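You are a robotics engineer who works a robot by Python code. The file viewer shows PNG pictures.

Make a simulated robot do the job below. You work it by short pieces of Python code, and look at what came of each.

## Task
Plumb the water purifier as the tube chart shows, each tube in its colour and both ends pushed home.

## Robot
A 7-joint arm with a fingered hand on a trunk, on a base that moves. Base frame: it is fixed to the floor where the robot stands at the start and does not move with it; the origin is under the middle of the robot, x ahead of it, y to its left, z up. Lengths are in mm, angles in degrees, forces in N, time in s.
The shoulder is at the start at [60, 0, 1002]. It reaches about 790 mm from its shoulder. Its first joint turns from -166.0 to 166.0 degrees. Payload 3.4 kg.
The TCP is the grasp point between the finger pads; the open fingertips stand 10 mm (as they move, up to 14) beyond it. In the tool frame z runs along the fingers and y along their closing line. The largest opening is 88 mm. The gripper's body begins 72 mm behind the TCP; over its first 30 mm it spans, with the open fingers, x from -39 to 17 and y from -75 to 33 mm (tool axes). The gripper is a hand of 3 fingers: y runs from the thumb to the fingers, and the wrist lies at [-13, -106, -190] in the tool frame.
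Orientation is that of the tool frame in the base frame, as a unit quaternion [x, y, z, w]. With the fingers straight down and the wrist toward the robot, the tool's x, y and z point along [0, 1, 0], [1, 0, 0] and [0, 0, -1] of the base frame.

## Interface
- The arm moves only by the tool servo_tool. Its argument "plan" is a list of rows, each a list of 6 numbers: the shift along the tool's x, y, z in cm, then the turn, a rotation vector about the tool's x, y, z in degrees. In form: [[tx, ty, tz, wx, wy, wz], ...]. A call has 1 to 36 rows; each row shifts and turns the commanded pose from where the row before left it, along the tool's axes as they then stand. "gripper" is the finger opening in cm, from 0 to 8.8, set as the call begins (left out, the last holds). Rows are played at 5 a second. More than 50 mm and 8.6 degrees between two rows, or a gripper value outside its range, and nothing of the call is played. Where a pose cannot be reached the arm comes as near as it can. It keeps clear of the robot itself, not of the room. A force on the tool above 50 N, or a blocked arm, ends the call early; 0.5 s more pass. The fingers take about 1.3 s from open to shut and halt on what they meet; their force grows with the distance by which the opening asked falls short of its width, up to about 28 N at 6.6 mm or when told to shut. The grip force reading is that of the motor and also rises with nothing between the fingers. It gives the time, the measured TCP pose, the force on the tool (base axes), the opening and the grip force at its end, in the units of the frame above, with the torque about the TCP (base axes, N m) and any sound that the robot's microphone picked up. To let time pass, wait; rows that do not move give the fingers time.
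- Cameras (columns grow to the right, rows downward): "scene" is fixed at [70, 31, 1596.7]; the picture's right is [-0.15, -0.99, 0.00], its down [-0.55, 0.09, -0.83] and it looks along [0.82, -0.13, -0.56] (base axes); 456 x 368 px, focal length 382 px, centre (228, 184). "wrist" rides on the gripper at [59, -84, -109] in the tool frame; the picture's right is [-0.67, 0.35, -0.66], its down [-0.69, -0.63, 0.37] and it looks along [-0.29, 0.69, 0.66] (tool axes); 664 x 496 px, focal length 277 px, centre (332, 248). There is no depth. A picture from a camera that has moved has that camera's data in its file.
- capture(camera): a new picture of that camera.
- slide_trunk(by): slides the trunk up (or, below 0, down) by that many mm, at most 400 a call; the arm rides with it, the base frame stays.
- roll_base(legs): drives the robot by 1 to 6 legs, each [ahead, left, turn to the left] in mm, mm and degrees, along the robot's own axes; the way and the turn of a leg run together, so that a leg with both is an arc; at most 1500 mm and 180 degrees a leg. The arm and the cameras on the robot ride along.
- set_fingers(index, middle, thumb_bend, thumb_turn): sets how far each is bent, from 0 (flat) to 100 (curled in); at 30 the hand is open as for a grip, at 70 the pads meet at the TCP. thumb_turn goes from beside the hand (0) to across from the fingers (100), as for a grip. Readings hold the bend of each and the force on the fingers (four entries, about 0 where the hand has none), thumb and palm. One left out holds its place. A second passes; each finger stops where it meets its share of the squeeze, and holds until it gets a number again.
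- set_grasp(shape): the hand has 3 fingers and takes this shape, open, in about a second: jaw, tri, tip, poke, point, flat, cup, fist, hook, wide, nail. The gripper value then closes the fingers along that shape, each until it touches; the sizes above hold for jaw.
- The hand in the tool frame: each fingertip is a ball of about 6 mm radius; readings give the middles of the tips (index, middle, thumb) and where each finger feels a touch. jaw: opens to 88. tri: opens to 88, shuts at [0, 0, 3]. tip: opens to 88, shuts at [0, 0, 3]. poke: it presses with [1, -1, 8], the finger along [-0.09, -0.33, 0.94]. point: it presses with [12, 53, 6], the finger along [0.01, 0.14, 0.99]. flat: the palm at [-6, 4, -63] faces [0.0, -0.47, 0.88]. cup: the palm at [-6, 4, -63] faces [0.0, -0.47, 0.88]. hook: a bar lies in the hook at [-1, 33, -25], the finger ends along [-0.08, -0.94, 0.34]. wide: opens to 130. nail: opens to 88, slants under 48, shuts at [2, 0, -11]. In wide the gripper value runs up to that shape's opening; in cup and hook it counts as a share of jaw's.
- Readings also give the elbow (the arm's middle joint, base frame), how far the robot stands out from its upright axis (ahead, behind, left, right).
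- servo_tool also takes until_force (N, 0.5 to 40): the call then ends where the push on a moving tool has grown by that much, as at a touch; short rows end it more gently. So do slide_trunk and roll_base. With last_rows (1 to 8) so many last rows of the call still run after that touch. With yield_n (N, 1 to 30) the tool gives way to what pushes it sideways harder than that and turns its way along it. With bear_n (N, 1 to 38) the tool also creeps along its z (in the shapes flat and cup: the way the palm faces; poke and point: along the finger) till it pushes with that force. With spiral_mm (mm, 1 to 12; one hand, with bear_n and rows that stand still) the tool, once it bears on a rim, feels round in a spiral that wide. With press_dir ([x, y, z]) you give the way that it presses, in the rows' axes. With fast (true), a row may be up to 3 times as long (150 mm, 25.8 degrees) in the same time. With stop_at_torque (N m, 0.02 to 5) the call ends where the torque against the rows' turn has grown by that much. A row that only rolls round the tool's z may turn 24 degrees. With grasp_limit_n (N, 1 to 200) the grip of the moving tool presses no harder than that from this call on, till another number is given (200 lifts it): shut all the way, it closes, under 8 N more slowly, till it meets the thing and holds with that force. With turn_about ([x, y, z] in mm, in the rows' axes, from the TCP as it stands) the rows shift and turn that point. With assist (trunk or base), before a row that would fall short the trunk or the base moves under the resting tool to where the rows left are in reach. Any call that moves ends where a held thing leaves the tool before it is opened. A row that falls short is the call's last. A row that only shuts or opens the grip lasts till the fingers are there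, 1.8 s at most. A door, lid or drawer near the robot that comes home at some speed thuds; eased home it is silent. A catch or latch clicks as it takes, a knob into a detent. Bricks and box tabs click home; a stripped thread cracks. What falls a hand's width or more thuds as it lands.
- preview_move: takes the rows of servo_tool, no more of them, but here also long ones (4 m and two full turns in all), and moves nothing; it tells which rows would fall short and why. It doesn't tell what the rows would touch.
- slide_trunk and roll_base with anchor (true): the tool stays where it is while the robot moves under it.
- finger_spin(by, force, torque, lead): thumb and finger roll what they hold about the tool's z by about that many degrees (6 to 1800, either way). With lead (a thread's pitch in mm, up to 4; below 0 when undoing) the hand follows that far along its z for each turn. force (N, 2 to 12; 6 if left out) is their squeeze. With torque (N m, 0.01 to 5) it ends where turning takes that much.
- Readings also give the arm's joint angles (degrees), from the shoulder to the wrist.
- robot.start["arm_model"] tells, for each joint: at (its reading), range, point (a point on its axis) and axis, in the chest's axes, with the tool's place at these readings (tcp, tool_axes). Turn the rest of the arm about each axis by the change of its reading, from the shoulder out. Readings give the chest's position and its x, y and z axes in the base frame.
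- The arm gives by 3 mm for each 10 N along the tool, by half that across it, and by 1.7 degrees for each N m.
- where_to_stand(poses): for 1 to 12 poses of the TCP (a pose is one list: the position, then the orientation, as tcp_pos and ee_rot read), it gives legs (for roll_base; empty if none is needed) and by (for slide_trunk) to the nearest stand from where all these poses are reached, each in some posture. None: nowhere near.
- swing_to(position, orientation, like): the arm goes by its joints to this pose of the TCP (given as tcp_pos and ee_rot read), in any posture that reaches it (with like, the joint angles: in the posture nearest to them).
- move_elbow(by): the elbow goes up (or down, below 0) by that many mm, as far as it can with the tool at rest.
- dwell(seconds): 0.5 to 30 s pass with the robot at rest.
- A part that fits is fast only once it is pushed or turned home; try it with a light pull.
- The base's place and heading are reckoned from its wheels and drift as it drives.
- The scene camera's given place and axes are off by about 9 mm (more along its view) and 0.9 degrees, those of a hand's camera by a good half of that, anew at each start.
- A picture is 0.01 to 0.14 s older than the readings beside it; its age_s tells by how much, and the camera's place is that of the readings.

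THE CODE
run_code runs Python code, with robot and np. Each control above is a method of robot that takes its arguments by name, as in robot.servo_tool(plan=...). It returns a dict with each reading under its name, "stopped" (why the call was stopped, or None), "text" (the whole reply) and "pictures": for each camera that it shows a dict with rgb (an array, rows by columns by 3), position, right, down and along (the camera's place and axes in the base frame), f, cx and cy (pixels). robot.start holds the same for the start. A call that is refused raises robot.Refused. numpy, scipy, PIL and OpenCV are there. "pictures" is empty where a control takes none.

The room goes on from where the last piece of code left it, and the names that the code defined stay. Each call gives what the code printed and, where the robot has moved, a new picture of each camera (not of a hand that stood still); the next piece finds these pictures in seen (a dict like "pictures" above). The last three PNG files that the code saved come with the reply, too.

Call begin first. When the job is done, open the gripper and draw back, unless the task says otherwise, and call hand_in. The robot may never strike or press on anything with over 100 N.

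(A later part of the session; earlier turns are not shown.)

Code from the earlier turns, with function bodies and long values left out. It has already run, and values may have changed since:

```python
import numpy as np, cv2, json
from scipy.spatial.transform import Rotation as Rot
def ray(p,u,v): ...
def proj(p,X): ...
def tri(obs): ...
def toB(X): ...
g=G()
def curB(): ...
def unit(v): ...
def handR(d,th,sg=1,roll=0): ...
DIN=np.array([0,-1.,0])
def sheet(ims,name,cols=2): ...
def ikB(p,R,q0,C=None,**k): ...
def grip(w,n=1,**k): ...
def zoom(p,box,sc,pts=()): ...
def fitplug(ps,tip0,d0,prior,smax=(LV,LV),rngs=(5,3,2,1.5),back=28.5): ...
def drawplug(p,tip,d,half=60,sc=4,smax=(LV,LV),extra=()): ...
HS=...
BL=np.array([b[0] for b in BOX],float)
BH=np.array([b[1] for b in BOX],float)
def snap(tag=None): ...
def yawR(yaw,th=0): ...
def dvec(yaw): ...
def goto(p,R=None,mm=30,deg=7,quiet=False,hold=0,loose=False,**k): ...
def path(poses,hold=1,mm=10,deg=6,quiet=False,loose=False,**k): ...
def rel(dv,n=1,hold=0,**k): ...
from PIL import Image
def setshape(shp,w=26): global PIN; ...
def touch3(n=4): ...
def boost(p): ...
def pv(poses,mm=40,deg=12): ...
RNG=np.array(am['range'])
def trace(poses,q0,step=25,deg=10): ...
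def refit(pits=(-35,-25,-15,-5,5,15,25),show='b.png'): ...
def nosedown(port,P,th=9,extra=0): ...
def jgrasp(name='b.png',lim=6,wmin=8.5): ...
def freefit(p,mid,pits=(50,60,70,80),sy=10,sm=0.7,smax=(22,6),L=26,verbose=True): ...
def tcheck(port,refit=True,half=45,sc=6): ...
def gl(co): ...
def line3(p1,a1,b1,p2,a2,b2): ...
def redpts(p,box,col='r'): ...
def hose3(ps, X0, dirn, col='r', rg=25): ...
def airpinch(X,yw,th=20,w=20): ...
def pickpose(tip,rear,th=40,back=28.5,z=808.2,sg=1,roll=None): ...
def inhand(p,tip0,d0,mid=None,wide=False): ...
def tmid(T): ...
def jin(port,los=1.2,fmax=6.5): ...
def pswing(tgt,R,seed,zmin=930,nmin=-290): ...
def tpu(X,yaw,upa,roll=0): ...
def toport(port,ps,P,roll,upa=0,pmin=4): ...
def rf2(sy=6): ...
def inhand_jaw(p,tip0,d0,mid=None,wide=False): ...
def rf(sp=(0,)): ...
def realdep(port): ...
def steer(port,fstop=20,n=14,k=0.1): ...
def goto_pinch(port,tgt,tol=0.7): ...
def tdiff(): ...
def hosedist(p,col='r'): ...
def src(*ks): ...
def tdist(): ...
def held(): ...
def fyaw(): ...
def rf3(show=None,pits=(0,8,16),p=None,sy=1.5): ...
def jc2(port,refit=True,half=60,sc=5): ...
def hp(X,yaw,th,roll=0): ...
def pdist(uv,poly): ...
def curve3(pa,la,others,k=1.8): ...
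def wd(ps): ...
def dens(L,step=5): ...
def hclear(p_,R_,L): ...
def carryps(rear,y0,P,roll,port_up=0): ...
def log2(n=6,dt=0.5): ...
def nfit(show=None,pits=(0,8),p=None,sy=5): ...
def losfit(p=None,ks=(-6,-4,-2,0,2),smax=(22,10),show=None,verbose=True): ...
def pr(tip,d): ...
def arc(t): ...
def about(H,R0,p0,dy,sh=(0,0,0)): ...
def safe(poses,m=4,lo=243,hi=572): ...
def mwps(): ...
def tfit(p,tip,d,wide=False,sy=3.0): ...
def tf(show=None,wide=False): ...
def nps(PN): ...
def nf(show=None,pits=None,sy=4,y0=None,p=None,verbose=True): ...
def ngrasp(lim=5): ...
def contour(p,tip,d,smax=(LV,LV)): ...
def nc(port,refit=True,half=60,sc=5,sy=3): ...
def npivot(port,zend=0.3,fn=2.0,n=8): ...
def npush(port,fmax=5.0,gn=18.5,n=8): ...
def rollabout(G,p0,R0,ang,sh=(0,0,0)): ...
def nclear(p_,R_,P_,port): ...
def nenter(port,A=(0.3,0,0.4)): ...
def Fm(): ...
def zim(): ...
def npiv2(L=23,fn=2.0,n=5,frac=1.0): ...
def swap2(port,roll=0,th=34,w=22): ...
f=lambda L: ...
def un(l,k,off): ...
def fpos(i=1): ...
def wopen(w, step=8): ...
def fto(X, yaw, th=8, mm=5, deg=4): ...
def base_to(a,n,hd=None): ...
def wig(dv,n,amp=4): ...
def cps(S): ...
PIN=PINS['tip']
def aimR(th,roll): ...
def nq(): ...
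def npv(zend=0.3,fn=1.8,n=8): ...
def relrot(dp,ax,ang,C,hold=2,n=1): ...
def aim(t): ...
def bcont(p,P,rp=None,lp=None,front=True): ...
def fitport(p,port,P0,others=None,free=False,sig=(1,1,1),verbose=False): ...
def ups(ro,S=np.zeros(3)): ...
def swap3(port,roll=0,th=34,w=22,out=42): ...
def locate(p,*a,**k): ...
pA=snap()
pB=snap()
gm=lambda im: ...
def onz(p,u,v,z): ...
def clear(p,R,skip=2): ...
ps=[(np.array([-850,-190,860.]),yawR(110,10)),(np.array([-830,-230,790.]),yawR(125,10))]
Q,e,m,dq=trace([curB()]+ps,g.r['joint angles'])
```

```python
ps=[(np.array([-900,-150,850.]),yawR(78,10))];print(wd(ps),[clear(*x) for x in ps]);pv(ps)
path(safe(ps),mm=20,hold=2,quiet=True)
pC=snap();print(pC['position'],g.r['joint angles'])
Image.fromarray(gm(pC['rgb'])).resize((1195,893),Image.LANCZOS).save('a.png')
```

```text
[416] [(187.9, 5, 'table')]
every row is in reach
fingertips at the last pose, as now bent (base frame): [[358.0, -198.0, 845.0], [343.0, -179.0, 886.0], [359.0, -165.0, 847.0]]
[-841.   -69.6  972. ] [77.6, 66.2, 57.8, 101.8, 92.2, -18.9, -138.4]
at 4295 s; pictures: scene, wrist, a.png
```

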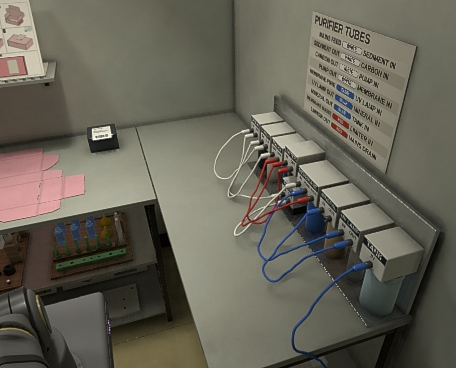

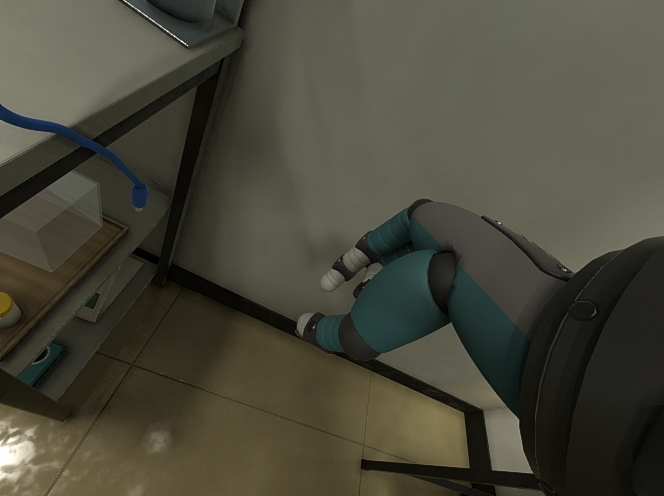

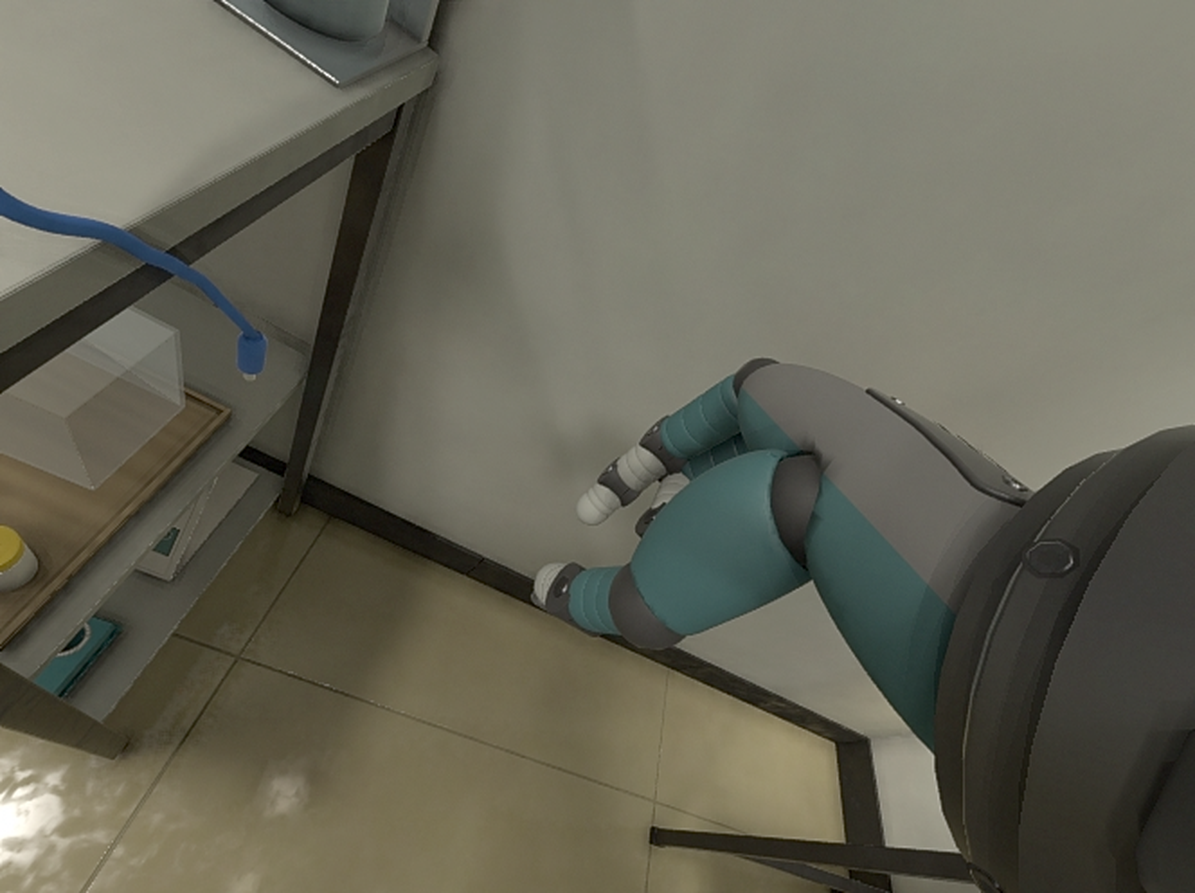

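```python
u=lambda x,y,k,o:((x+0.5)/k-0.5+o[0],(y+0.5)/k-0.5+o[1])
tipB=u(897-560,428,7,(160,200));rearB=u(932-560,322,7,(160,200))
tipC=u(250,377,1.8,(0,0));rearC=u(253,336,1.8,(0,0))
t_,e1=tri([(pB,*tipB),(pC,*tipC)]);r_,e2=tri([(pB,*rearB),(pC,*rearC)]);print(t_,e1,r_,e2)
nop=lambda tip,d: np.array([d[0]*57.3/20,d[1]*57.3/20])
tp,d,c=fitplug([pB,pC],t_,[0,0,-1],nop,smax=(24,24),rngs=(3,2,1.5));print(tp,d*57.3,c)
sheet([drawplug(pB,tp,d,half=30,sc=8),drawplug(pC,tp,d,half=30,sc=8)],'a.png',2)
print('corner',tri([(pB,*u(520,232,1.8,(0,0))),(pC,*u(437,55,1.8,(0,0)))]))
print('shelf corner',tri([(pB,*u(347,482,1.8,(0,0))),(pC,*u(231,411,1.8,(0,0)))]))
print('side table leg',onz(pC,363,465,0))
```

```text
[-728.9 -278.7  638. ] [0.3, 0.3] [-728.3 -280.9  679.4] [0.7, 0.7]
[-726.9 -282.6  637.8] [  5.1 -10.5 -56.1] 8.425755210979176
corner (array([-728.1, -467. ,  806. ]), [0.6, 0.6])
shelf corner (array([-677. , -347.7,  456.4]), [0.8, 0.8])
side table leg [-1580.3  -159.4     0. ]
at 4295 s; pictures: a.png
```

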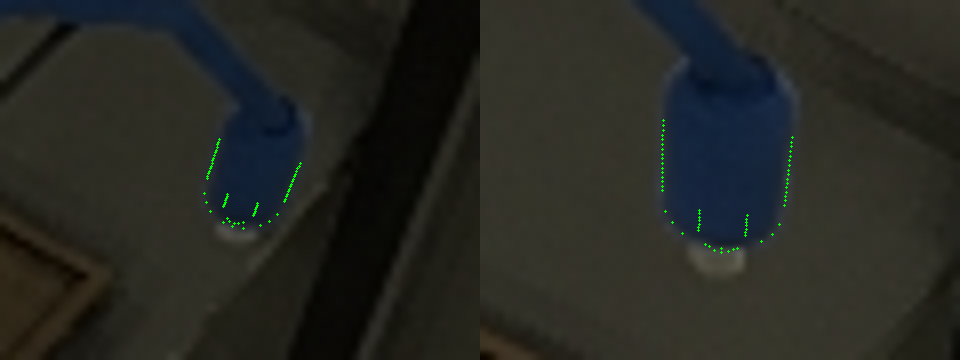

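```python
def clear(p,R,skip=2):
    best=(1e9,None,None);L=np.vstack([BL,[-730,-505,735],[-700,-505,0],[-730,-505,0],[-730,-110,0]]);H=np.vstack([BH,[900,8,800.5],[900,8,800],[-690,-440,800],[-690,8,800]])
    for i,(c,rad) in enumerate(HS):
        X=np.array(p)+R@np.array(c,float)-g.shift
        d=np.linalg.norm(np.maximum(np.maximum(L-X,X-H),0),axis=1)-rad
        if i<4 and X[2]>790: d[len(BL):]=1e3
        j=int(d.argmin())
        if i>=skip and d[j]<best[0]: best=(round(float(d[j]),1),i,j if j<len(BL) else 'table')
    return best
print(g.r['text'][:1500])
g.r=robot.roll_base(legs=[base_to(-850,290)],anchor=True);print(g.r['stopped'],curB()[0])
print('arm pts',np.array(ikB(*curB(),g.r['joint angles'],iters=1)[2]).round(0))
def hangR(az,d=(0,0,-1),pit=8):
    dt=np.array([np.cos(np.radians(pit)),0,np.sin(np.radians(pit))]);yt=np.array([0,1.,0]);A=np.array([dt,yt,np.cross(dt,yt)]).T
    d=unit(d);yw=np.array([np.sin(np.radians(az)),np.cos(np.radians(az)),0]);yw=unit(yw-d*(yw@d))
    return np.array([d,yw,np.cross(d,yw)]).T@A.T
print(hangR(30))
```

```text
time: 4295.0
tcp_pos: [356.8, -181.8, 847.8]
ee_rot: [0.996, -0.018, 0.088, 0.004]
force: [-0.5, -0.1, 0.0]
mean force: [-0.21, -0.18, -0.28]
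wrist_torque: [0.02, 0.04, -0.01]
gripper_width: 20.1
finger_force: 0.2
shape: tip
bend: [60.0, 93.0, 60.0, 100.0]
finger forces: [0.1, 0.1, 0.0, 0.0, 0.0, 0.0]
fingertips: [[1.4, 16.1, 4.4], [-8.1, -3.1, -40.3], [0.6, -16.7, 1.6]]
joint angles: [77.6, 66.2, 57.8, 101.8, 92.2, -18.9, -138.4]
elbow: [250.9, 183.7, 1194.9]
joints allow a turn about the tool's z of: [0.0, 0.0]
trunk travel left (down, up): [-582.0, 8.0]
robot x, y, heading: [460.3, 363.9, -80.1]
stands out: [557.0, 278.0, 272.0, 304.0]
chest position: [460.9, 363.5, 1107.0]
chest axes: [[0.1683, -0.9857, 0.0003], [0.9857, 0.1683, 0.0001], [-0.0002, 0.0003, 1.0]]
None [-901.1 -147.8  848.3]
arm pts [[ -852.   231.   954.]
 [ -852.   231.  1108.]
 [ -924.   223.  1137.]
 [-1094.   173.  1192.]
 [-1055.    90.  1141.]
 [ -923.   -34.  1033.]
 [ -923.   -77.   978.]]
[[-0.1  0.5  0.9]
 [ 0.1  0.9 -0.5]
 [-1.   0.  -0.1]]
at 4299 s; pictures: scene, wrist
```

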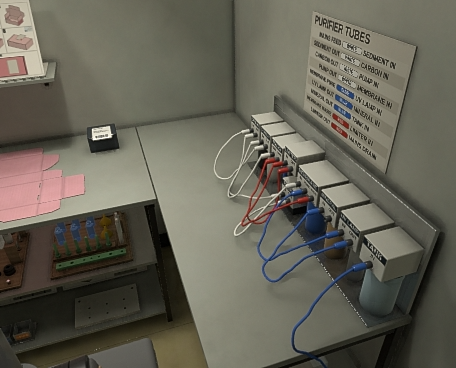

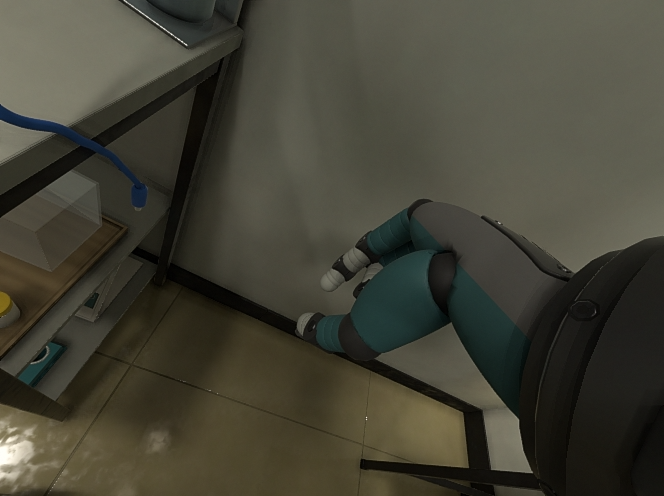

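```python
setshape('tri',26);print(PIN)
Rg=hangR(30)
ps=[(np.array([-860,-200,900.]),handR(dvec(30),5,1,15)),(np.array([-830,-230,950.]),handR(dvec(20),-20,1,60)),(np.array([-810,-235,964.]),Rg)]
print(wd(ps),[clear(*x) for x in ps]);print(handR(dvec(20),-20,1,60),handR(DIN,0,1,80))
Q,e,m,dq=trace([curB()]+ps,g.r['joint angles']);print(Q[::4].round(0),e,m.round(0),dq);pv(ps)
```

```text
[ 0.  -0.5  3. ]
[379, 550, 506] [(157.0, 13, 41), (123.5, 13, 0), (179.8, 3, 3)]
[[ 0.6 -0.5  0.6]
 [-0.8 -0.2  0.6]
 [-0.2 -0.9 -0.5]] [[ 0.  -0.2  1. ]
 [-1.   0.   0. ]
 [ 0.  -1.  -0.2]]
[[ 55.  36.  40. 135.  13. -21. -27.]
 [-42.  34. -44. 119.  21.  17.  41.]
 [  2.  42.  -2.  80.   3.  65.  53.]
 [ 12.  75.  15.  27.   5. 111.  66.]
 [ 14.  92.  31.   5.   9. 114. 104.]
 [ 30.  77.  29.  46.  30. 109. 130.]] 95.19598570486882 [109.  26. 103.   3. 113.   1.  31.] 44.565372657525906
would fall short: row 13, 14, 15, 16, 17, 18, 19, 20, 21 (row 13: joint 5, 6 at its end (1 is at the shoulder); short by 3.0 mm and 11.0 degrees; another posture of the arm reaches the last pose; with assist the robot looks for a place from which the rows are in reach)
fingertips at the last pose, as now bent (base frame): [[470.0, -235.0, 957.0], [472.0, -235.0, 971.0], [457.0, -270.0, 964.0]]
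at 4302 s; pictures: scene, wrist
```

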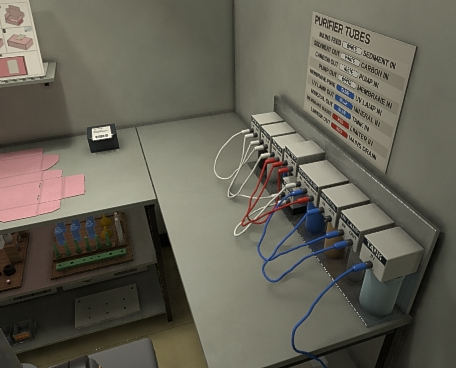

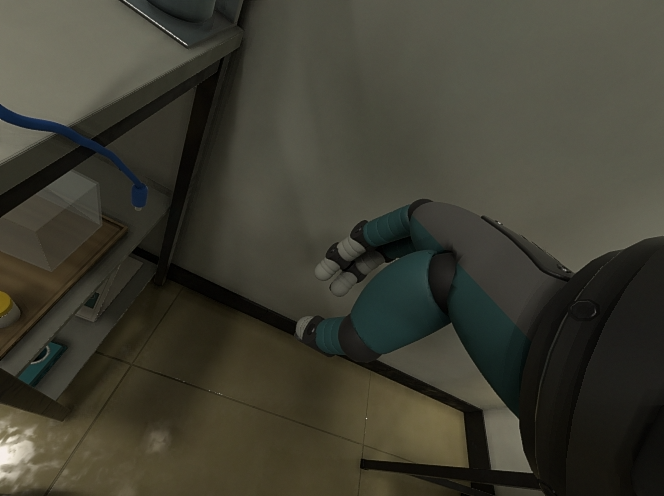

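```python
R0=handR(DIN,8,1,10)
for az in (35,50,65):
    Rg=hangR(az)
    ps=[(np.array([-860,-200,900.]),handR(dvec(10),5,1,0)),(np.array([-810,-225,964.]),Rg)]
    print(az,wd(ps),np.degrees(np.linalg.norm(Rot.from_matrix(R0.T@Rg).as_rotvec())))
    Q,e,m,dq=trace([curB()]+ps,g.r['joint angles']);print(Q[-1].round(0),round(e,1),m.round(0),round(dq));pv(ps)
print(RNG)
```

```text
35 [394, 479] 135.34152987748297
[ 67. 109.  91.  81. 155. -78.   4.] 0.0 [ 97.   9.  55.  11.   9.  14. 128.] 26
every row is in reach
fingertips at the last pose, as now bent (base frame): [[469.0, -226.0, 957.0], [471.0, -226.0, 971.0], [453.0, -260.0, 964.0]]
50 [394, 426] 145.22456333028106
[ 79. 110.  86.  99. 152. -58.   9.] 0.0 [ 85.   8.  58.  11.  12.  24. 130.] 26
every row is in reach
fingertips at the last pose, as now bent (base frame): [[473.0, -229.0, 957.0], [475.0, -230.0, 970.0], [449.0, -258.0, 964.0]]
65 [394, 372] 155.44682653335255
[ 89. 111.  82. 114. 146. -37.  15.] 0.0 [ 75.   7.  60.  11.  18.  32. 131.] 26
every row is in reach
fingertips at the last pose, as now bent (base frame): [[476.0, -233.0, 957.0], [477.0, -235.0, 971.0], [445.0, -255.0, 964.0]]
[[-164.  164.]
 [ -84.  118.]
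 [-147.  147.]
 [   2.  147.]
 [-164.  164.]
 [-115.  115.]
 [-172.  172.]]
at 4302 s; pictures: scene, wrist
```

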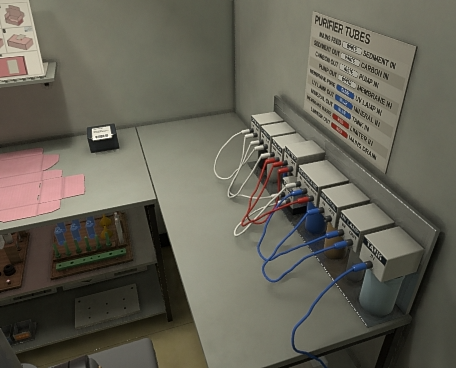

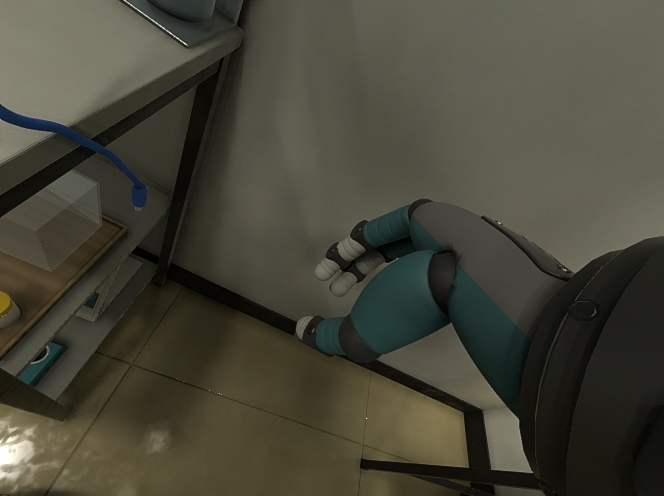

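```python
Rg=hangR(45)
ps=[(np.array([-860,-200,900.]),handR(dvec(10),5,1,0)),(np.array([-810,-215,964.]),Rg)]
path(safe(ps),mm=20,deg=6,hold=1);print(g.r['joint angles'],toB(g.r['elbow']))
print([clear(curB()[0]-[0,0,h],Rg) for h in (100,200,300)])
g.r=robot.slide_trunk(by=-300);print(g.r['stopped'],curB()[0],toB(g.r['elbow']))
pD=snap();Image.fromarray(gm(pD['rgb'])).resize((1195,893),Image.LANCZOS).save('a.png')
```

```text
t 4310.3 B [-810.2 -216.5  964.2] F [-0.2  0.3  0.3] w 24.2 ff 0.2 q [ 78. 114.  90.  95. 148. -66.  10.] 
[77.7, 114.1, 90.1, 95.2, 147.9, -65.8, 10.3] [-1075.4   148.   1006.9]
[(94.2, 4, 'table'), (63.7, 2, 'table'), (82.7, 4, 'table')]
None [-810.2 -216.   664.5] [-1079.    146.    707.9]
at 4314 s; pictures: scene, wrist, a.png
```

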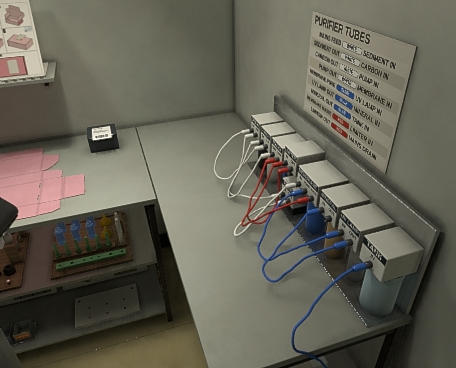

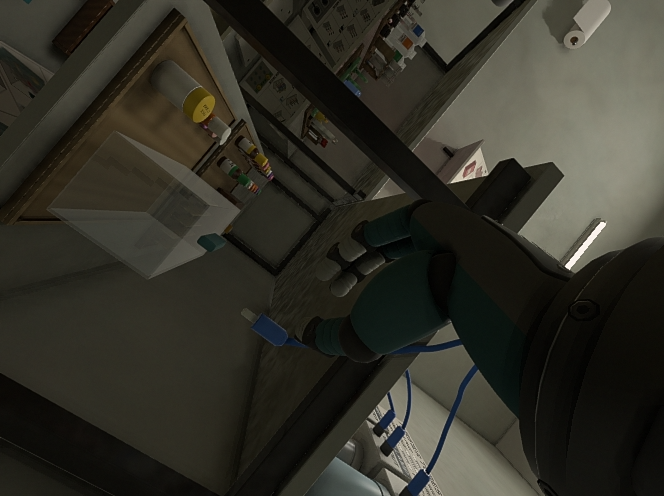

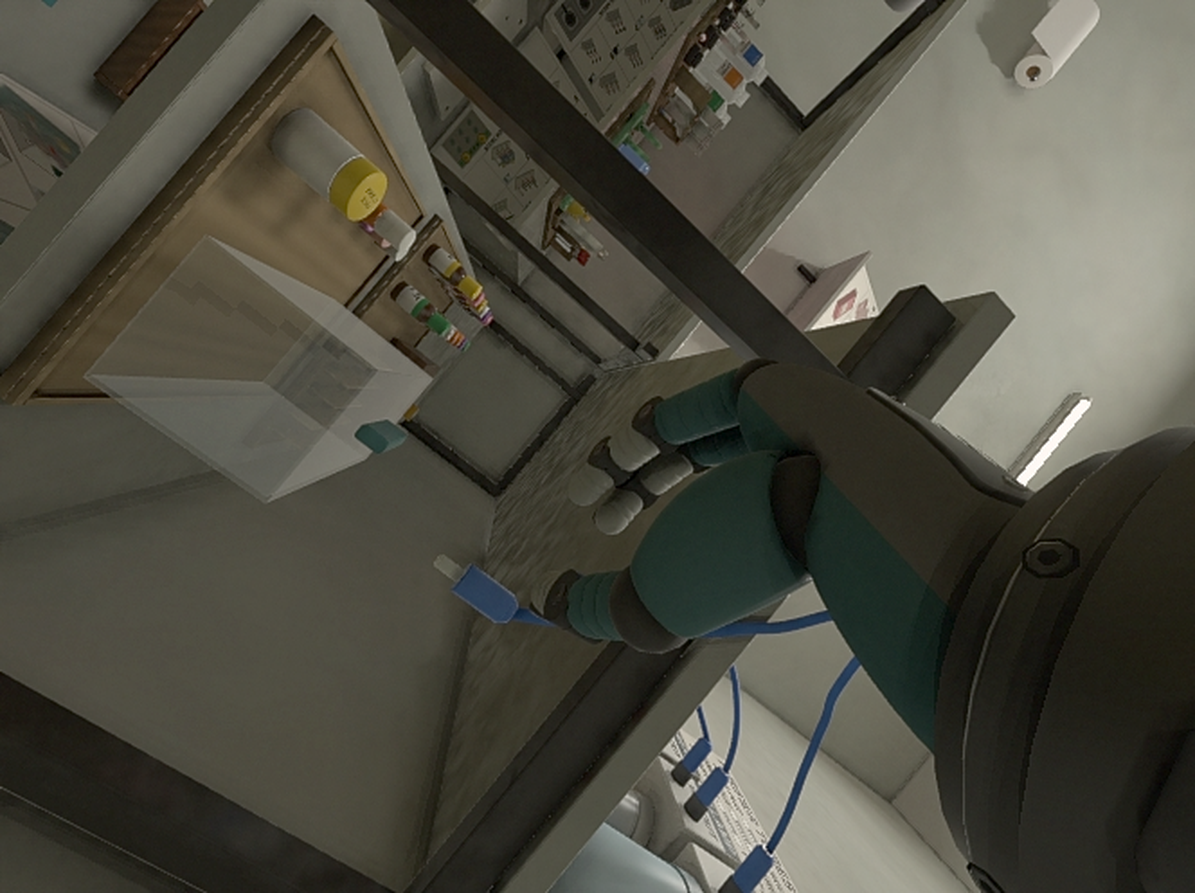

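```python
t_,e1=tri([(pD,*u(438,560,1.8,(0,0))),(pC,*tipC)]);r_,e2=tri([(pD,*u(514,612,1.8,(0,0))),(pC,*rearC)]);print(t_,e1,r_,e2)
G=t_+np.array([0,0,25.5]);Pg=G-Rg@PIN
goto(Pg-Rg[:,2]*45+Rg[:,1]*35,Rg,mm=12,hold=2,quiet=True);pE=snap()
goto(Pg-Rg[:,2]*45-Rg[:,1]*35+[0,0,-15],Rg,mm=12,hold=2,quiet=True);pF=snap()
goto(Pg-Rg[:,2]*30,Rg,mm=12,hold=2,quiet=True);pG=snap()
ims=[]
for p in (pE,pF,pG):
    c=proj(p,G);ims.append(gm(zoom(p,(int(c[0]-50),int(c[1]-50),int(c[0]+50),int(c[1]+50)),5)));print(int(c[0]-50),int(c[1]-50))
sheet(ims,'a.png',3)
tp,d,c=fitplug([boost(p) for p in (pE,pF,pG)],t_,unit(t_-r_),nop,smax=(22,12),rngs=(6,4,2,1.5));print(tp,d*57.3,c)
sheet([gm(drawplug(p,tp,d,half=50,sc=5,smax=(22,12))) for p in (pE,pF,pG)],'b.png',3)
```

```text
[-729.6 -278.3  639.7] [0.3, 0.3] [-729.7 -277.3  683.6] [0.1, 0.1]
203 315
266 244
239 260
[-728.1 -278.9  639.8] [ -3.3   0.1 -57.2] 38.00190625559565
at 4320 s; pictures: scene, wrist, a.png, b.png
```

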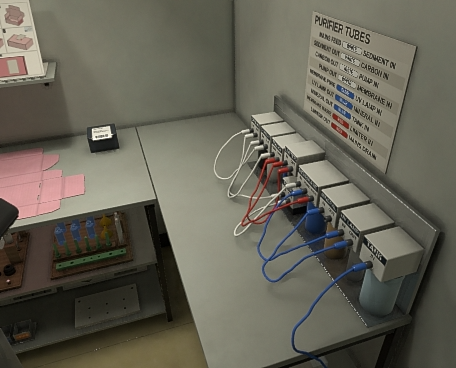

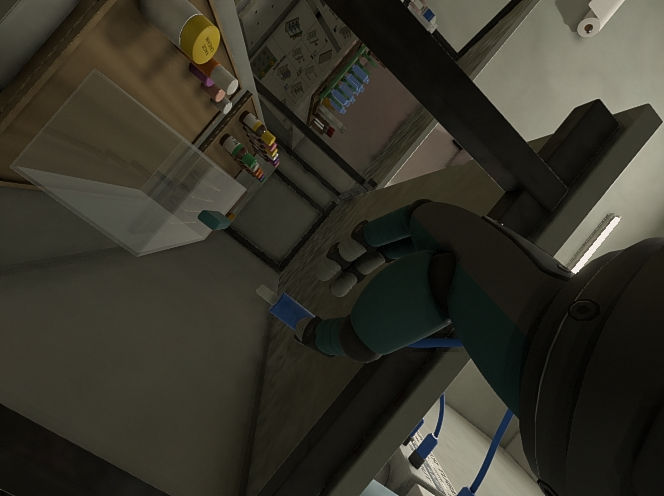

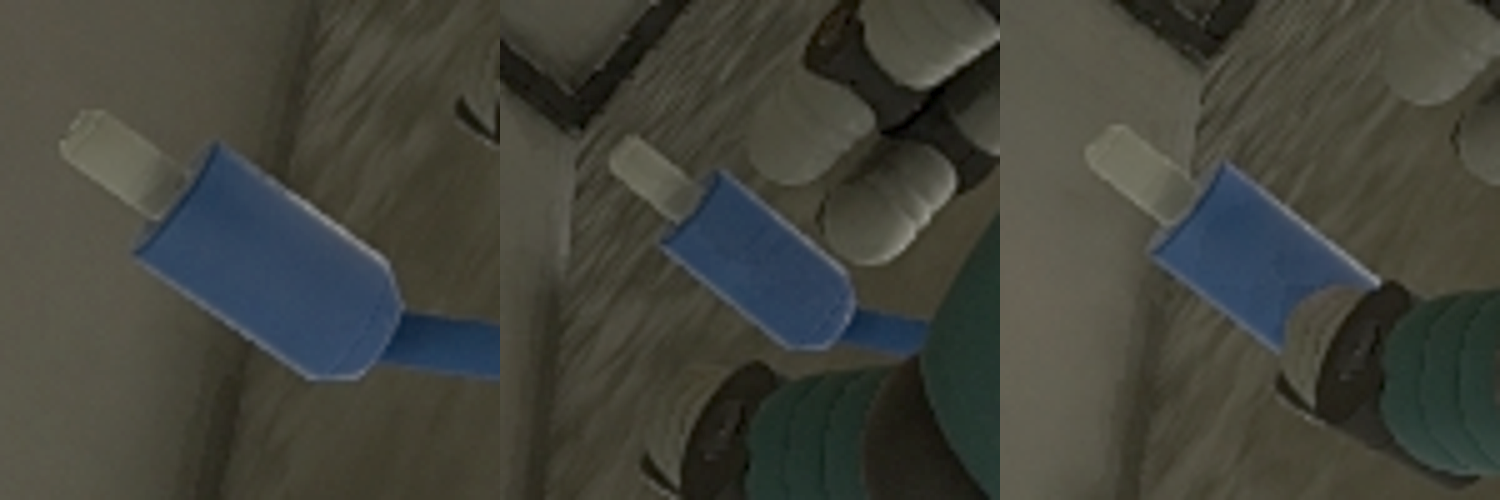

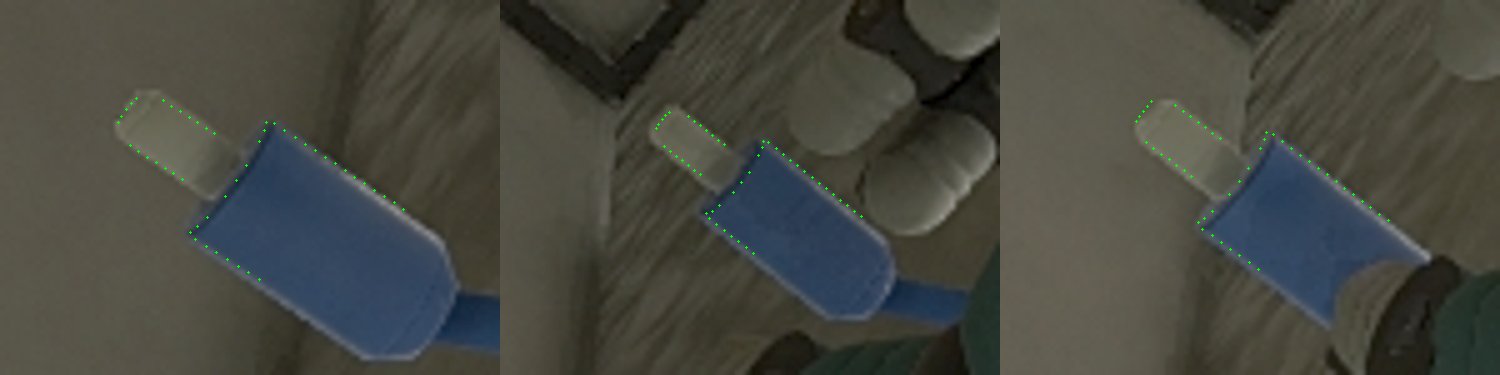

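```python
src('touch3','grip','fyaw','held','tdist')
tpw=np.array([-728.5,-278.7,639.8]);dw=unit([-0.025,0,-1])
Rg=hangR(45,dw,7);MID=np.array([0,0.2,3.4]);G=tpw-dw*25.5;Pg=G-Rg@MID
goto(Pg-Rg[:,2]*14,Rg,mm=6,hold=2,quiet=True)
goto(Pg,Rg,mm=4,hold=3,quiet=True);p=snap();t,R=p['tool']
t1,d1,c=fitplug([boost(p)],tpw,dw,lambda tip,d:np.concatenate([(tip-tpw)/1.5,(d-dw)*57.3/3]),smax=(20,6),rngs=(3,2,1.5))
print('in tool',R.T@(t1-t),R.T@d1*57.3,c,'axis at x=0',R.T@(t1-d1*25.5-t),g.r['fingertips'],g.r['finger forces'])
Image.fromarray(gm(drawplug(p,t1,d1,half=60,sc=6,smax=(20,6)))).save('a.png')
```

```text
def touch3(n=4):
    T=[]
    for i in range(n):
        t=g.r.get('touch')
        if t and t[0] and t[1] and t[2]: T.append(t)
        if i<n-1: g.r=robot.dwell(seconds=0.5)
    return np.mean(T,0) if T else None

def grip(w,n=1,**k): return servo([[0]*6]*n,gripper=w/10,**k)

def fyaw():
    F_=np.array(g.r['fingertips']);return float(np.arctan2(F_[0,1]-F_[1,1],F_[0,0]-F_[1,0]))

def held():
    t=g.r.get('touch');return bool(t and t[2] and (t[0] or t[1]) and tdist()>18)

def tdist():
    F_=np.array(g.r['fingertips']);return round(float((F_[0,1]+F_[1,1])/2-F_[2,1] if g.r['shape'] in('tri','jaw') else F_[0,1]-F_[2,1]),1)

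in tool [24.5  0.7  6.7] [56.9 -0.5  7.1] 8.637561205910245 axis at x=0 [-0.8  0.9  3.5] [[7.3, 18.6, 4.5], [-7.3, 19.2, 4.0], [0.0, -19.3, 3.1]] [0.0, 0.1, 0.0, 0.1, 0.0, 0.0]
at 4323 s; pictures: scene, wrist, a.png
```

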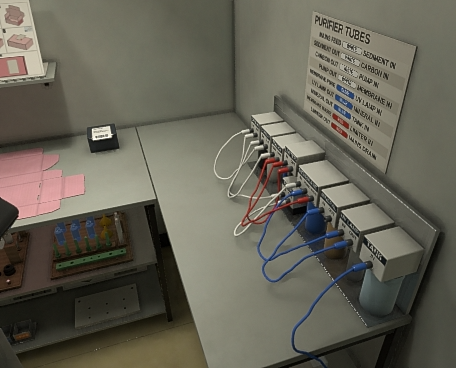

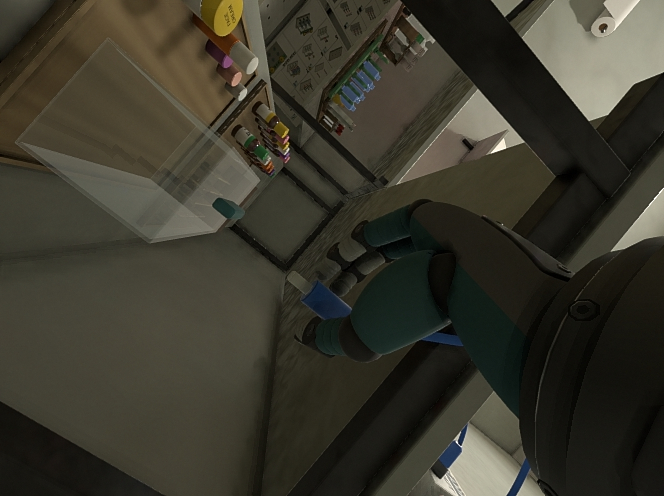

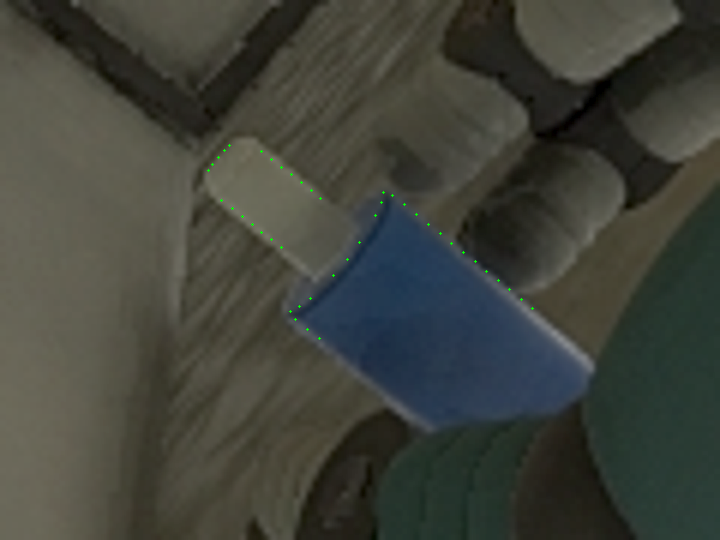

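```python
rel(Rg@np.array([-0.7,0.3,0]),1,2)
grip(0,6,grasp_limit_n=7.5);T=touch3();print(T,g.r['fingertips'],g.r['finger forces'],tdist(),g.r['gripper_width'],g.r['finger_force'])
if T is not None:
    g.jmid=((T[0]+T[1])/2+T[2])/2;print(g.jmid)
g.tip=np.array([25.2,-2,6.5]);g.dir=unit([1,-0.08,0.12])
im=tf(wide=True);Image.fromarray(gm(im)).save('a.png')
```

```text
[[ 7.2  7.2  3.2]
 [-7.   6.1  1.3]
 [-0.1 -8.2  1.2]] [[6.9, 11.0, 3.9], [-6.8, 10.2, 3.1], [0.3, -11.9, 2.9]] [3.9, 3.2, 0.0, 0.0, 6.9, 0.0] 22.5 8.8 7.6
[-0.  -0.8  1.8]
tf [26.1 -2.3  2.9] pitch 4.8 yaw -4.2 fyaw 3.3 c 9.9 td 22.5 w 8.8 [3.9, 3.2, 0.0, 0.0, 6.9] t 4326.6
at 4327 s; pictures: scene, wrist, a.png
```

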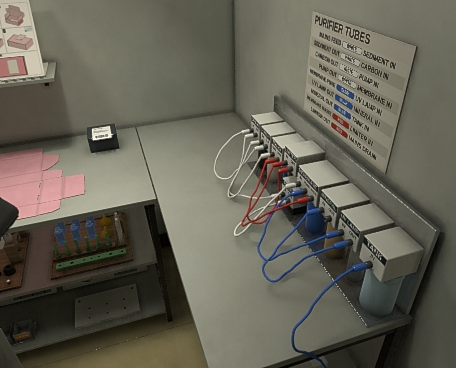

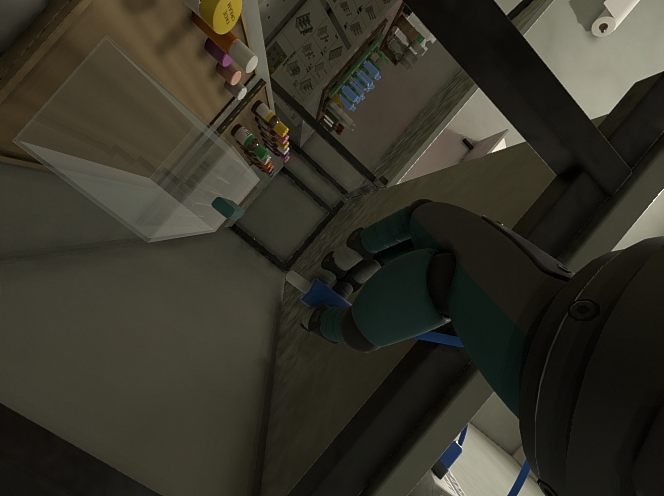

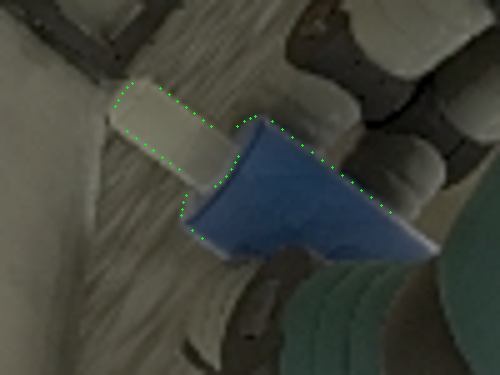

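```python
for i in range(2): g.r=robot.dwell(seconds=1.0);print(tdist(),g.r['touch'][:3])
grip(24,4,grasp_limit_n=200);rel(Rg@np.array([0,0,-2.0]),1,2);g.r=robot.dwell(seconds=3)
p=snap();t,R=p['tool']
t1,d1,c=fitplug([boost(p)],tpw,dw,lambda tip,d:np.concatenate([(tip-tpw)/1.5,(d-dw)*57.3/3]),smax=(20,6),rngs=(3,2,1.5))
print('in tool',R.T@(t1-t),R.T@d1*57.3,c,'axis at x=0',R.T@(t1-d1*25.5-t))
grip(0,6,grasp_limit_n=7.5);T=touch3();print(T,g.r['fingertips'],g.r['finger forces'],tdist(),g.r['gripper_width'],g.r['finger_force'])
if T is not None:
    g.jmid=((T[0]+T[1])/2+T[2])/2;print(g.jmid)
g.tip=np.array([25.2,-2,6.5]);g.dir=unit([1,-0.08,0.12])
im=tf(wide=True);Image.fromarray(gm(im)).save('a.png')
```

```text
22.5 [[6.7, 7.2, 2.8], [-7.5, 5.8, 1.1], [0.3, -7.8, 1.0]]
21.9 [[6.2, 7.6, 2.7], [-6.9, 6.3, 1.7], [-0.2, -6.8, 0.7]]
in tool [23.8 -2.6  9.3] [56.  -5.9 10.7] 12.42925564435511 axis at x=0 [-1.1  0.1  4.6]
[[ 8.1  6.2  4.1]
 [-6.8  6.9  4.2]
 [-0.7 -8.1  3.1]] [[7.5, 9.4, 2.9], [-7.2, 10.6, 3.2], [-1.1, -12.4, 1.7]] [3.0, 2.9, 0.1, 0.0, 6.1, 0.1] 22.4 10.6 7.8
[-0.  -0.8  3.7]
tf [24.4 -4.4  5.9] pitch 1.9 yaw -5.4 fyaw -4.7 c 14.7 td 22.4 w 10.6 [3.0, 2.9, 0.1, 0.0, 6.1] t 4337.9
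at 4338 s; pictures: scene, wrist, a.png
```

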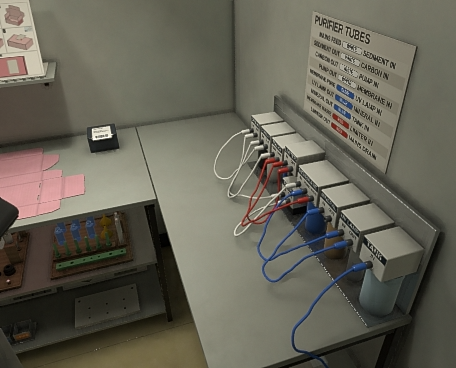

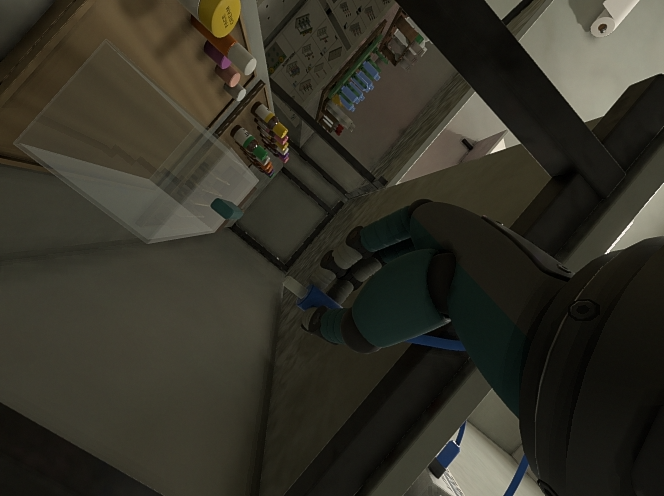

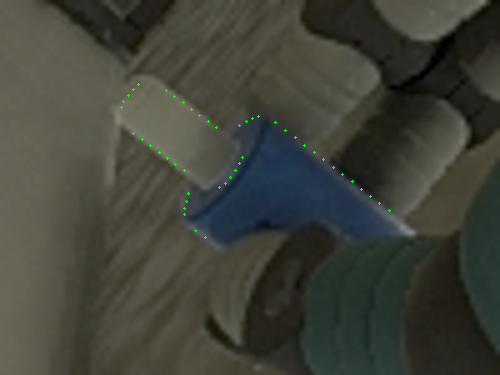

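```python
def hstat(n=5):
    T=[];F=[]
    for i in range(n):
        g.r=robot.dwell(seconds=0.5);t=g.r['touch']
        if t[0] and t[1] and t[2]: T.append(t[:3])
        F.append(g.r['fingertips'])
    F=np.mean(F,0);T=np.mean(T,0) if T else None
    print('tips',F.round(1).tolist(),'touch',None if T is None else T.round(1).tolist(),'td',round((F[0,1]+F[1,1])/2-F[2,1],1),'w',g.r['gripper_width'],g.r['finger forces'][:5]);return T,F
for i in range(3): hstat()
im=tf(wide=True);Image.fromarray(gm(im)).save('a.png')
```

```text
tips [[7.5, 9.4, 2.9], [-7.2, 10.6, 3.2], [0.3, -11.8, 1.7]] touch [[7.8, 6.0, 3.8], [-6.9, 6.9, 3.8], [-0.4, -8.0, 2.9]] td 21.8 w 11.1 [3.5, 2.6, 0.1, 0.1, 6.3]
tips [[7.3, 9.6, 2.9], [-7.2, 10.6, 3.2], [0.6, -11.7, 1.7]] touch [[7.9, 5.8, 4.0], [-7.0, 6.4, 4.1], [0.2, -7.9, 3.1]] td 21.8 w 12.1 [3.7, 2.5, 0.0, 0.1, 6.4]
tips [[6.7, 10.5, 2.6], [-7.2, 10.6, 3.2], [-0.7, -11.6, 1.8]] touch [[5.9, 6.0, 3.0], [-6.8, 6.7, 4.0], [-1.0, -8.2, 3.0]] td 22.2 w 12.4 [3.2, 2.9, 0.1, 0.0, 6.3]
tf [24.4 -4.1  6. ] pitch 2.6 yaw -4.4 fyaw 0.0 c 18.0 td 22.2 w 12.4 [3.2, 2.9, 0.1, 0.0, 6.3] t 4345.5
at 4346 s; pictures: scene, wrist, a.png
```

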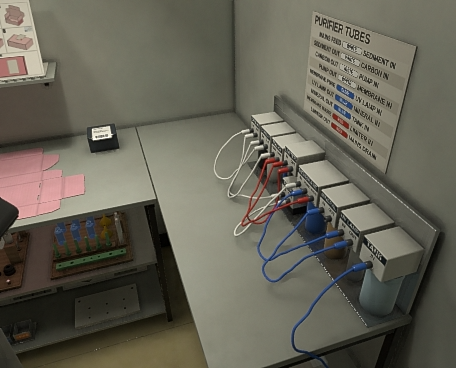

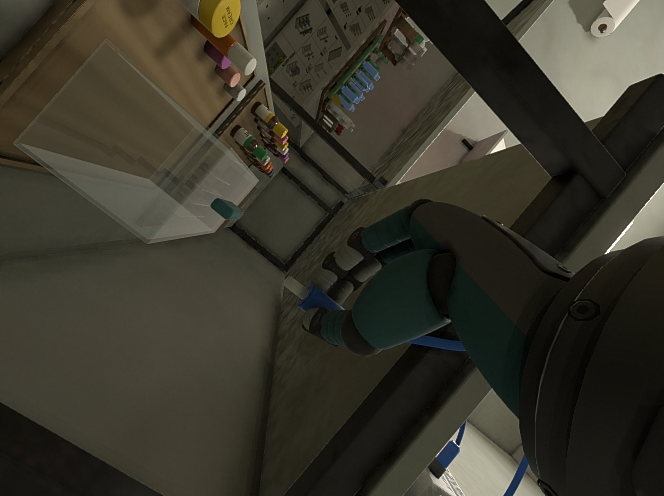

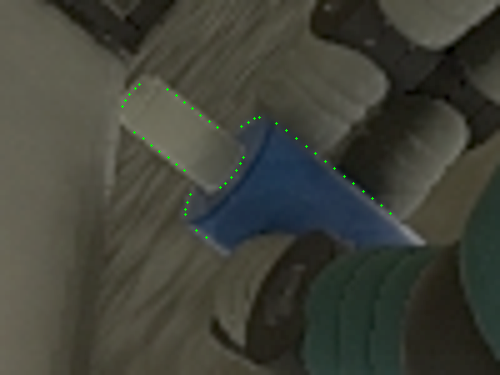

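```python
def airgrasp(dz,dx=0):
    grip(24,4,grasp_limit_n=200);rel(Rg@np.array([dx,0,dz]),1,2);g.r=robot.dwell(seconds=4)
    p=snap();t,R=p['tool']
    t1,d1,c=fitplug([boost(p)],tpw,dw,lambda tip,d:np.concatenate([(tip-tpw)/1.5,(d-dw)*57.3/3]),smax=(20,6),rngs=(3,2,1.5))
    print('in tool',R.T@(t1-t),R.T@d1*57.3,c,'axis at x=0',R.T@(t1-d1*25.5-t),'nominal',R.T@(tpw-dw*25.5-t))
    grip(0,6,grasp_limit_n=7.5)
    for i in range(3): T,F=hstat(4)
    g.jmid=((T[0]+T[1])/2+T[2])/2;print(g.jmid)
    g.tip=np.array([25.2,-2,5.5]);g.dir=unit([1,-0.08,0.1])
    im=tf(wide=True);Image.fromarray(gm(im)).save('a.png')
airgrasp(1.4,-0.5)
```

```text
in tool [25.4  0.6  7. ] [56.9 -0.1  6.4] 9.71459758124503 axis at x=0 [0.1 0.6 4.2] nominal [-0.6  0.1  4.7]
Traceback (most recent call last):
  File "code589", line 11, in <module>
    airgrasp(1.4,-0.5)
    ~~~~~~~~^^^^^^^^^^
  File "code589", line 7, in airgrasp
    for i in range(3): T,F=hstat(4)
                           ~~~~~^^^
  File "code588", line 4, in hstat
    g.r=robot.dwell(seconds=0.5);t=g.r['touch']
                                   ~~~^^^^^^^^^
KeyError: 'touch'
at 4355 s; pictures: scene, wrist
```

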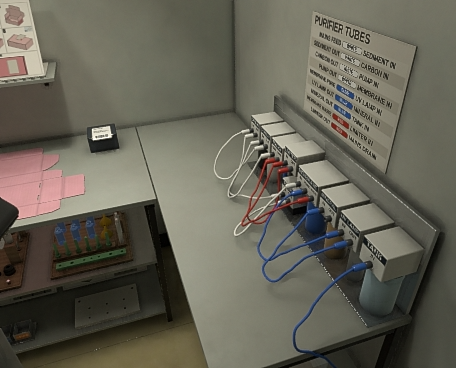

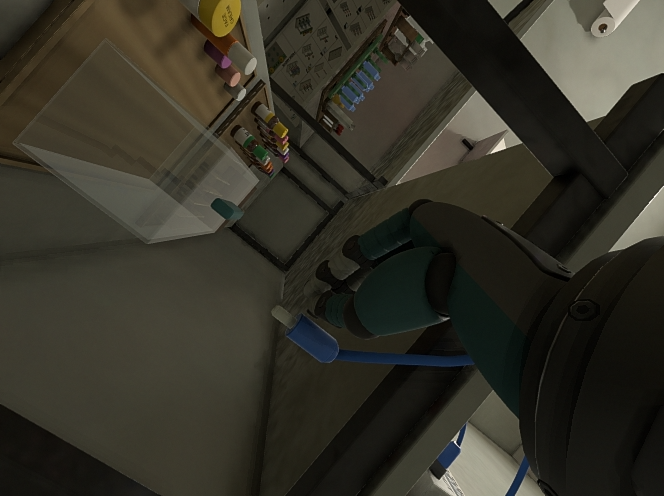

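```python
goto(Pg-Rg[:,2]*45,Rg,mm=8,hold=1,quiet=True);grip(26,2,grasp_limit_n=200);g.r=robot.dwell(seconds=10)
def hangfit():
    global tpw,dw,Rg,Pg
    goto(Pg-Rg[:,2]*45+Rg[:,1]*35,Rg,mm=12,hold=2,quiet=True);pE=snap()
    goto(Pg-Rg[:,2]*45-Rg[:,1]*35+[0,0,-15],Rg,mm=12,hold=2,quiet=True);pF=snap()
    goto(Pg-Rg[:,2]*30,Rg,mm=12,hold=2,quiet=True);pG=snap()
    pr=lambda tip,d: np.array([d[0]*57.3/2,d[1]*57.3/2])
    tp,d,c=fitplug([boost(p) for p in (pE,pF,pG)],tpw,dw,pr,smax=(22,12),rngs=(9,6,4,2,1.5));print(tp,d*57.3,c)
    sheet([gm(drawplug(p,tp,d,half=50,sc=5,smax=(22,12))) for p in (pE,pF,pG)],'b.png',3);return tp,d
tp,d=hangfit()
```

```text
t 4356.2 B [-731.1 -275.2  665.1] F [-0.2 -0.3 -0.2] w 0.3 ff 7.7 q [ 59. 111.  92.  86. 150. -56.   9.] STOP:stopped in row 2: the held thing left the tool; the commanded pose is now the measured one
Traceback (most recent call last):
  File "code590", line 1, in <module>
    goto(Pg-Rg[:,2]*45,Rg,mm=8,hold=1,quiet=True);grip(26,2,grasp_limit_n=200);g.r=robot.dwell(seconds=10)
    ~~~~^^^^^^^^^^^^^^^^^^^^^^^^^^^^^^^^^^^^^^^^^
  File "code78", line 14, in goto
    _play(rows_between(p0,R0,p,R,mm,deg)+[[0]*6]*hold,k);_verify(p,R,k,quiet,loose);return g.r
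                                                         ~~~~~~~^^^^^^^^^^^^^^^^^^^
  File "code78", line 7, in _verify
    raise Short('fell short by %s, %.1f deg: %s'%(p1-p,er,g.r['text'][-250:]))
Short: fell short by [ 30.7 -30.3  -6.9], 0.2 deg: t: [577.0, 276.0, 276.0, 264.0]
chest position: [330.2, 259.1, 809.6]
chest axes: [[0.1683, -0.9857, 0.0001], [0.9857, 0.1683, -0.0002], [0.0001, 0.0001, 1.0]]
stopped in row 2: the held thing left the tool; the commanded pose is now the measured one
at 4356 s; pictures: scene, wrist
```

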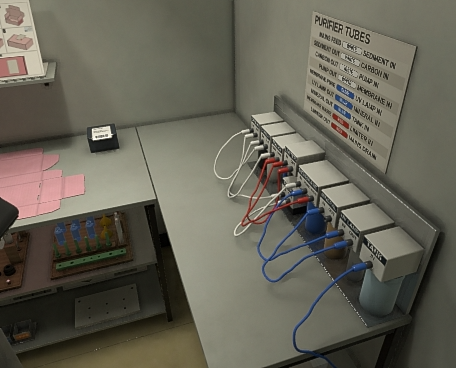

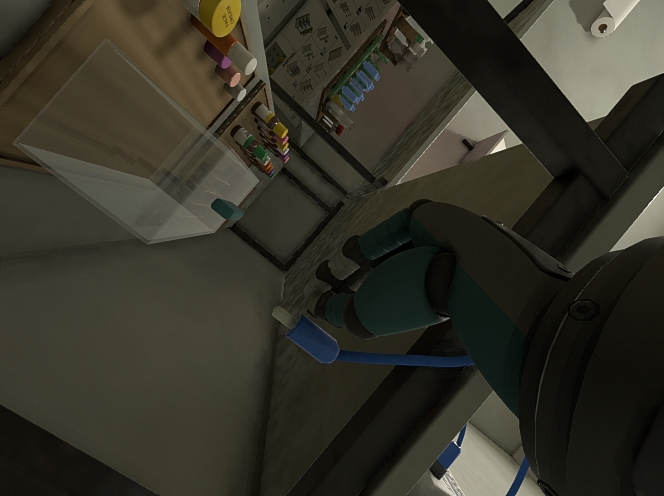

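```python
goto(Pg-Rg[:,2]*45,Rg,mm=8,hold=1,quiet=True);grip(26,2,grasp_limit_n=200);g.r=robot.dwell(seconds=10)
def hangfit():
    goto(Pg-Rg[:,2]*45+Rg[:,1]*35,Rg,mm=12,hold=2,quiet=True);pE=snap()
    goto(Pg-Rg[:,2]*45-Rg[:,1]*35+[0,0,-15],Rg,mm=12,hold=2,quiet=True);pF=snap()
    goto(Pg-Rg[:,2]*30,Rg,mm=12,hold=2,quiet=True);pG=snap()
    pr=lambda tip,d: np.array([d[0]*57.3/2,d[1]*57.3/2])
    g.hp=(pE,pF,pG)
    tp,d,c=fitplug([boost(p) for p in (pE,pF,pG)],tpw,dw,pr,smax=(22,12),rngs=(9,6,4,2,1.5));print(tp,d*57.3,c)
    sheet([gm(drawplug(p,tp,d,half=50,sc=5,smax=(22,12))) for p in (pE,pF,pG)],'b.png',3);return tp,d
tp,d=hangfit()
```

```text
[-737.5 -273.8  642.2] [  0.    4.5 -57.1] 21.573963885896045
at 4373 s; pictures: scene, wrist, b.png
```

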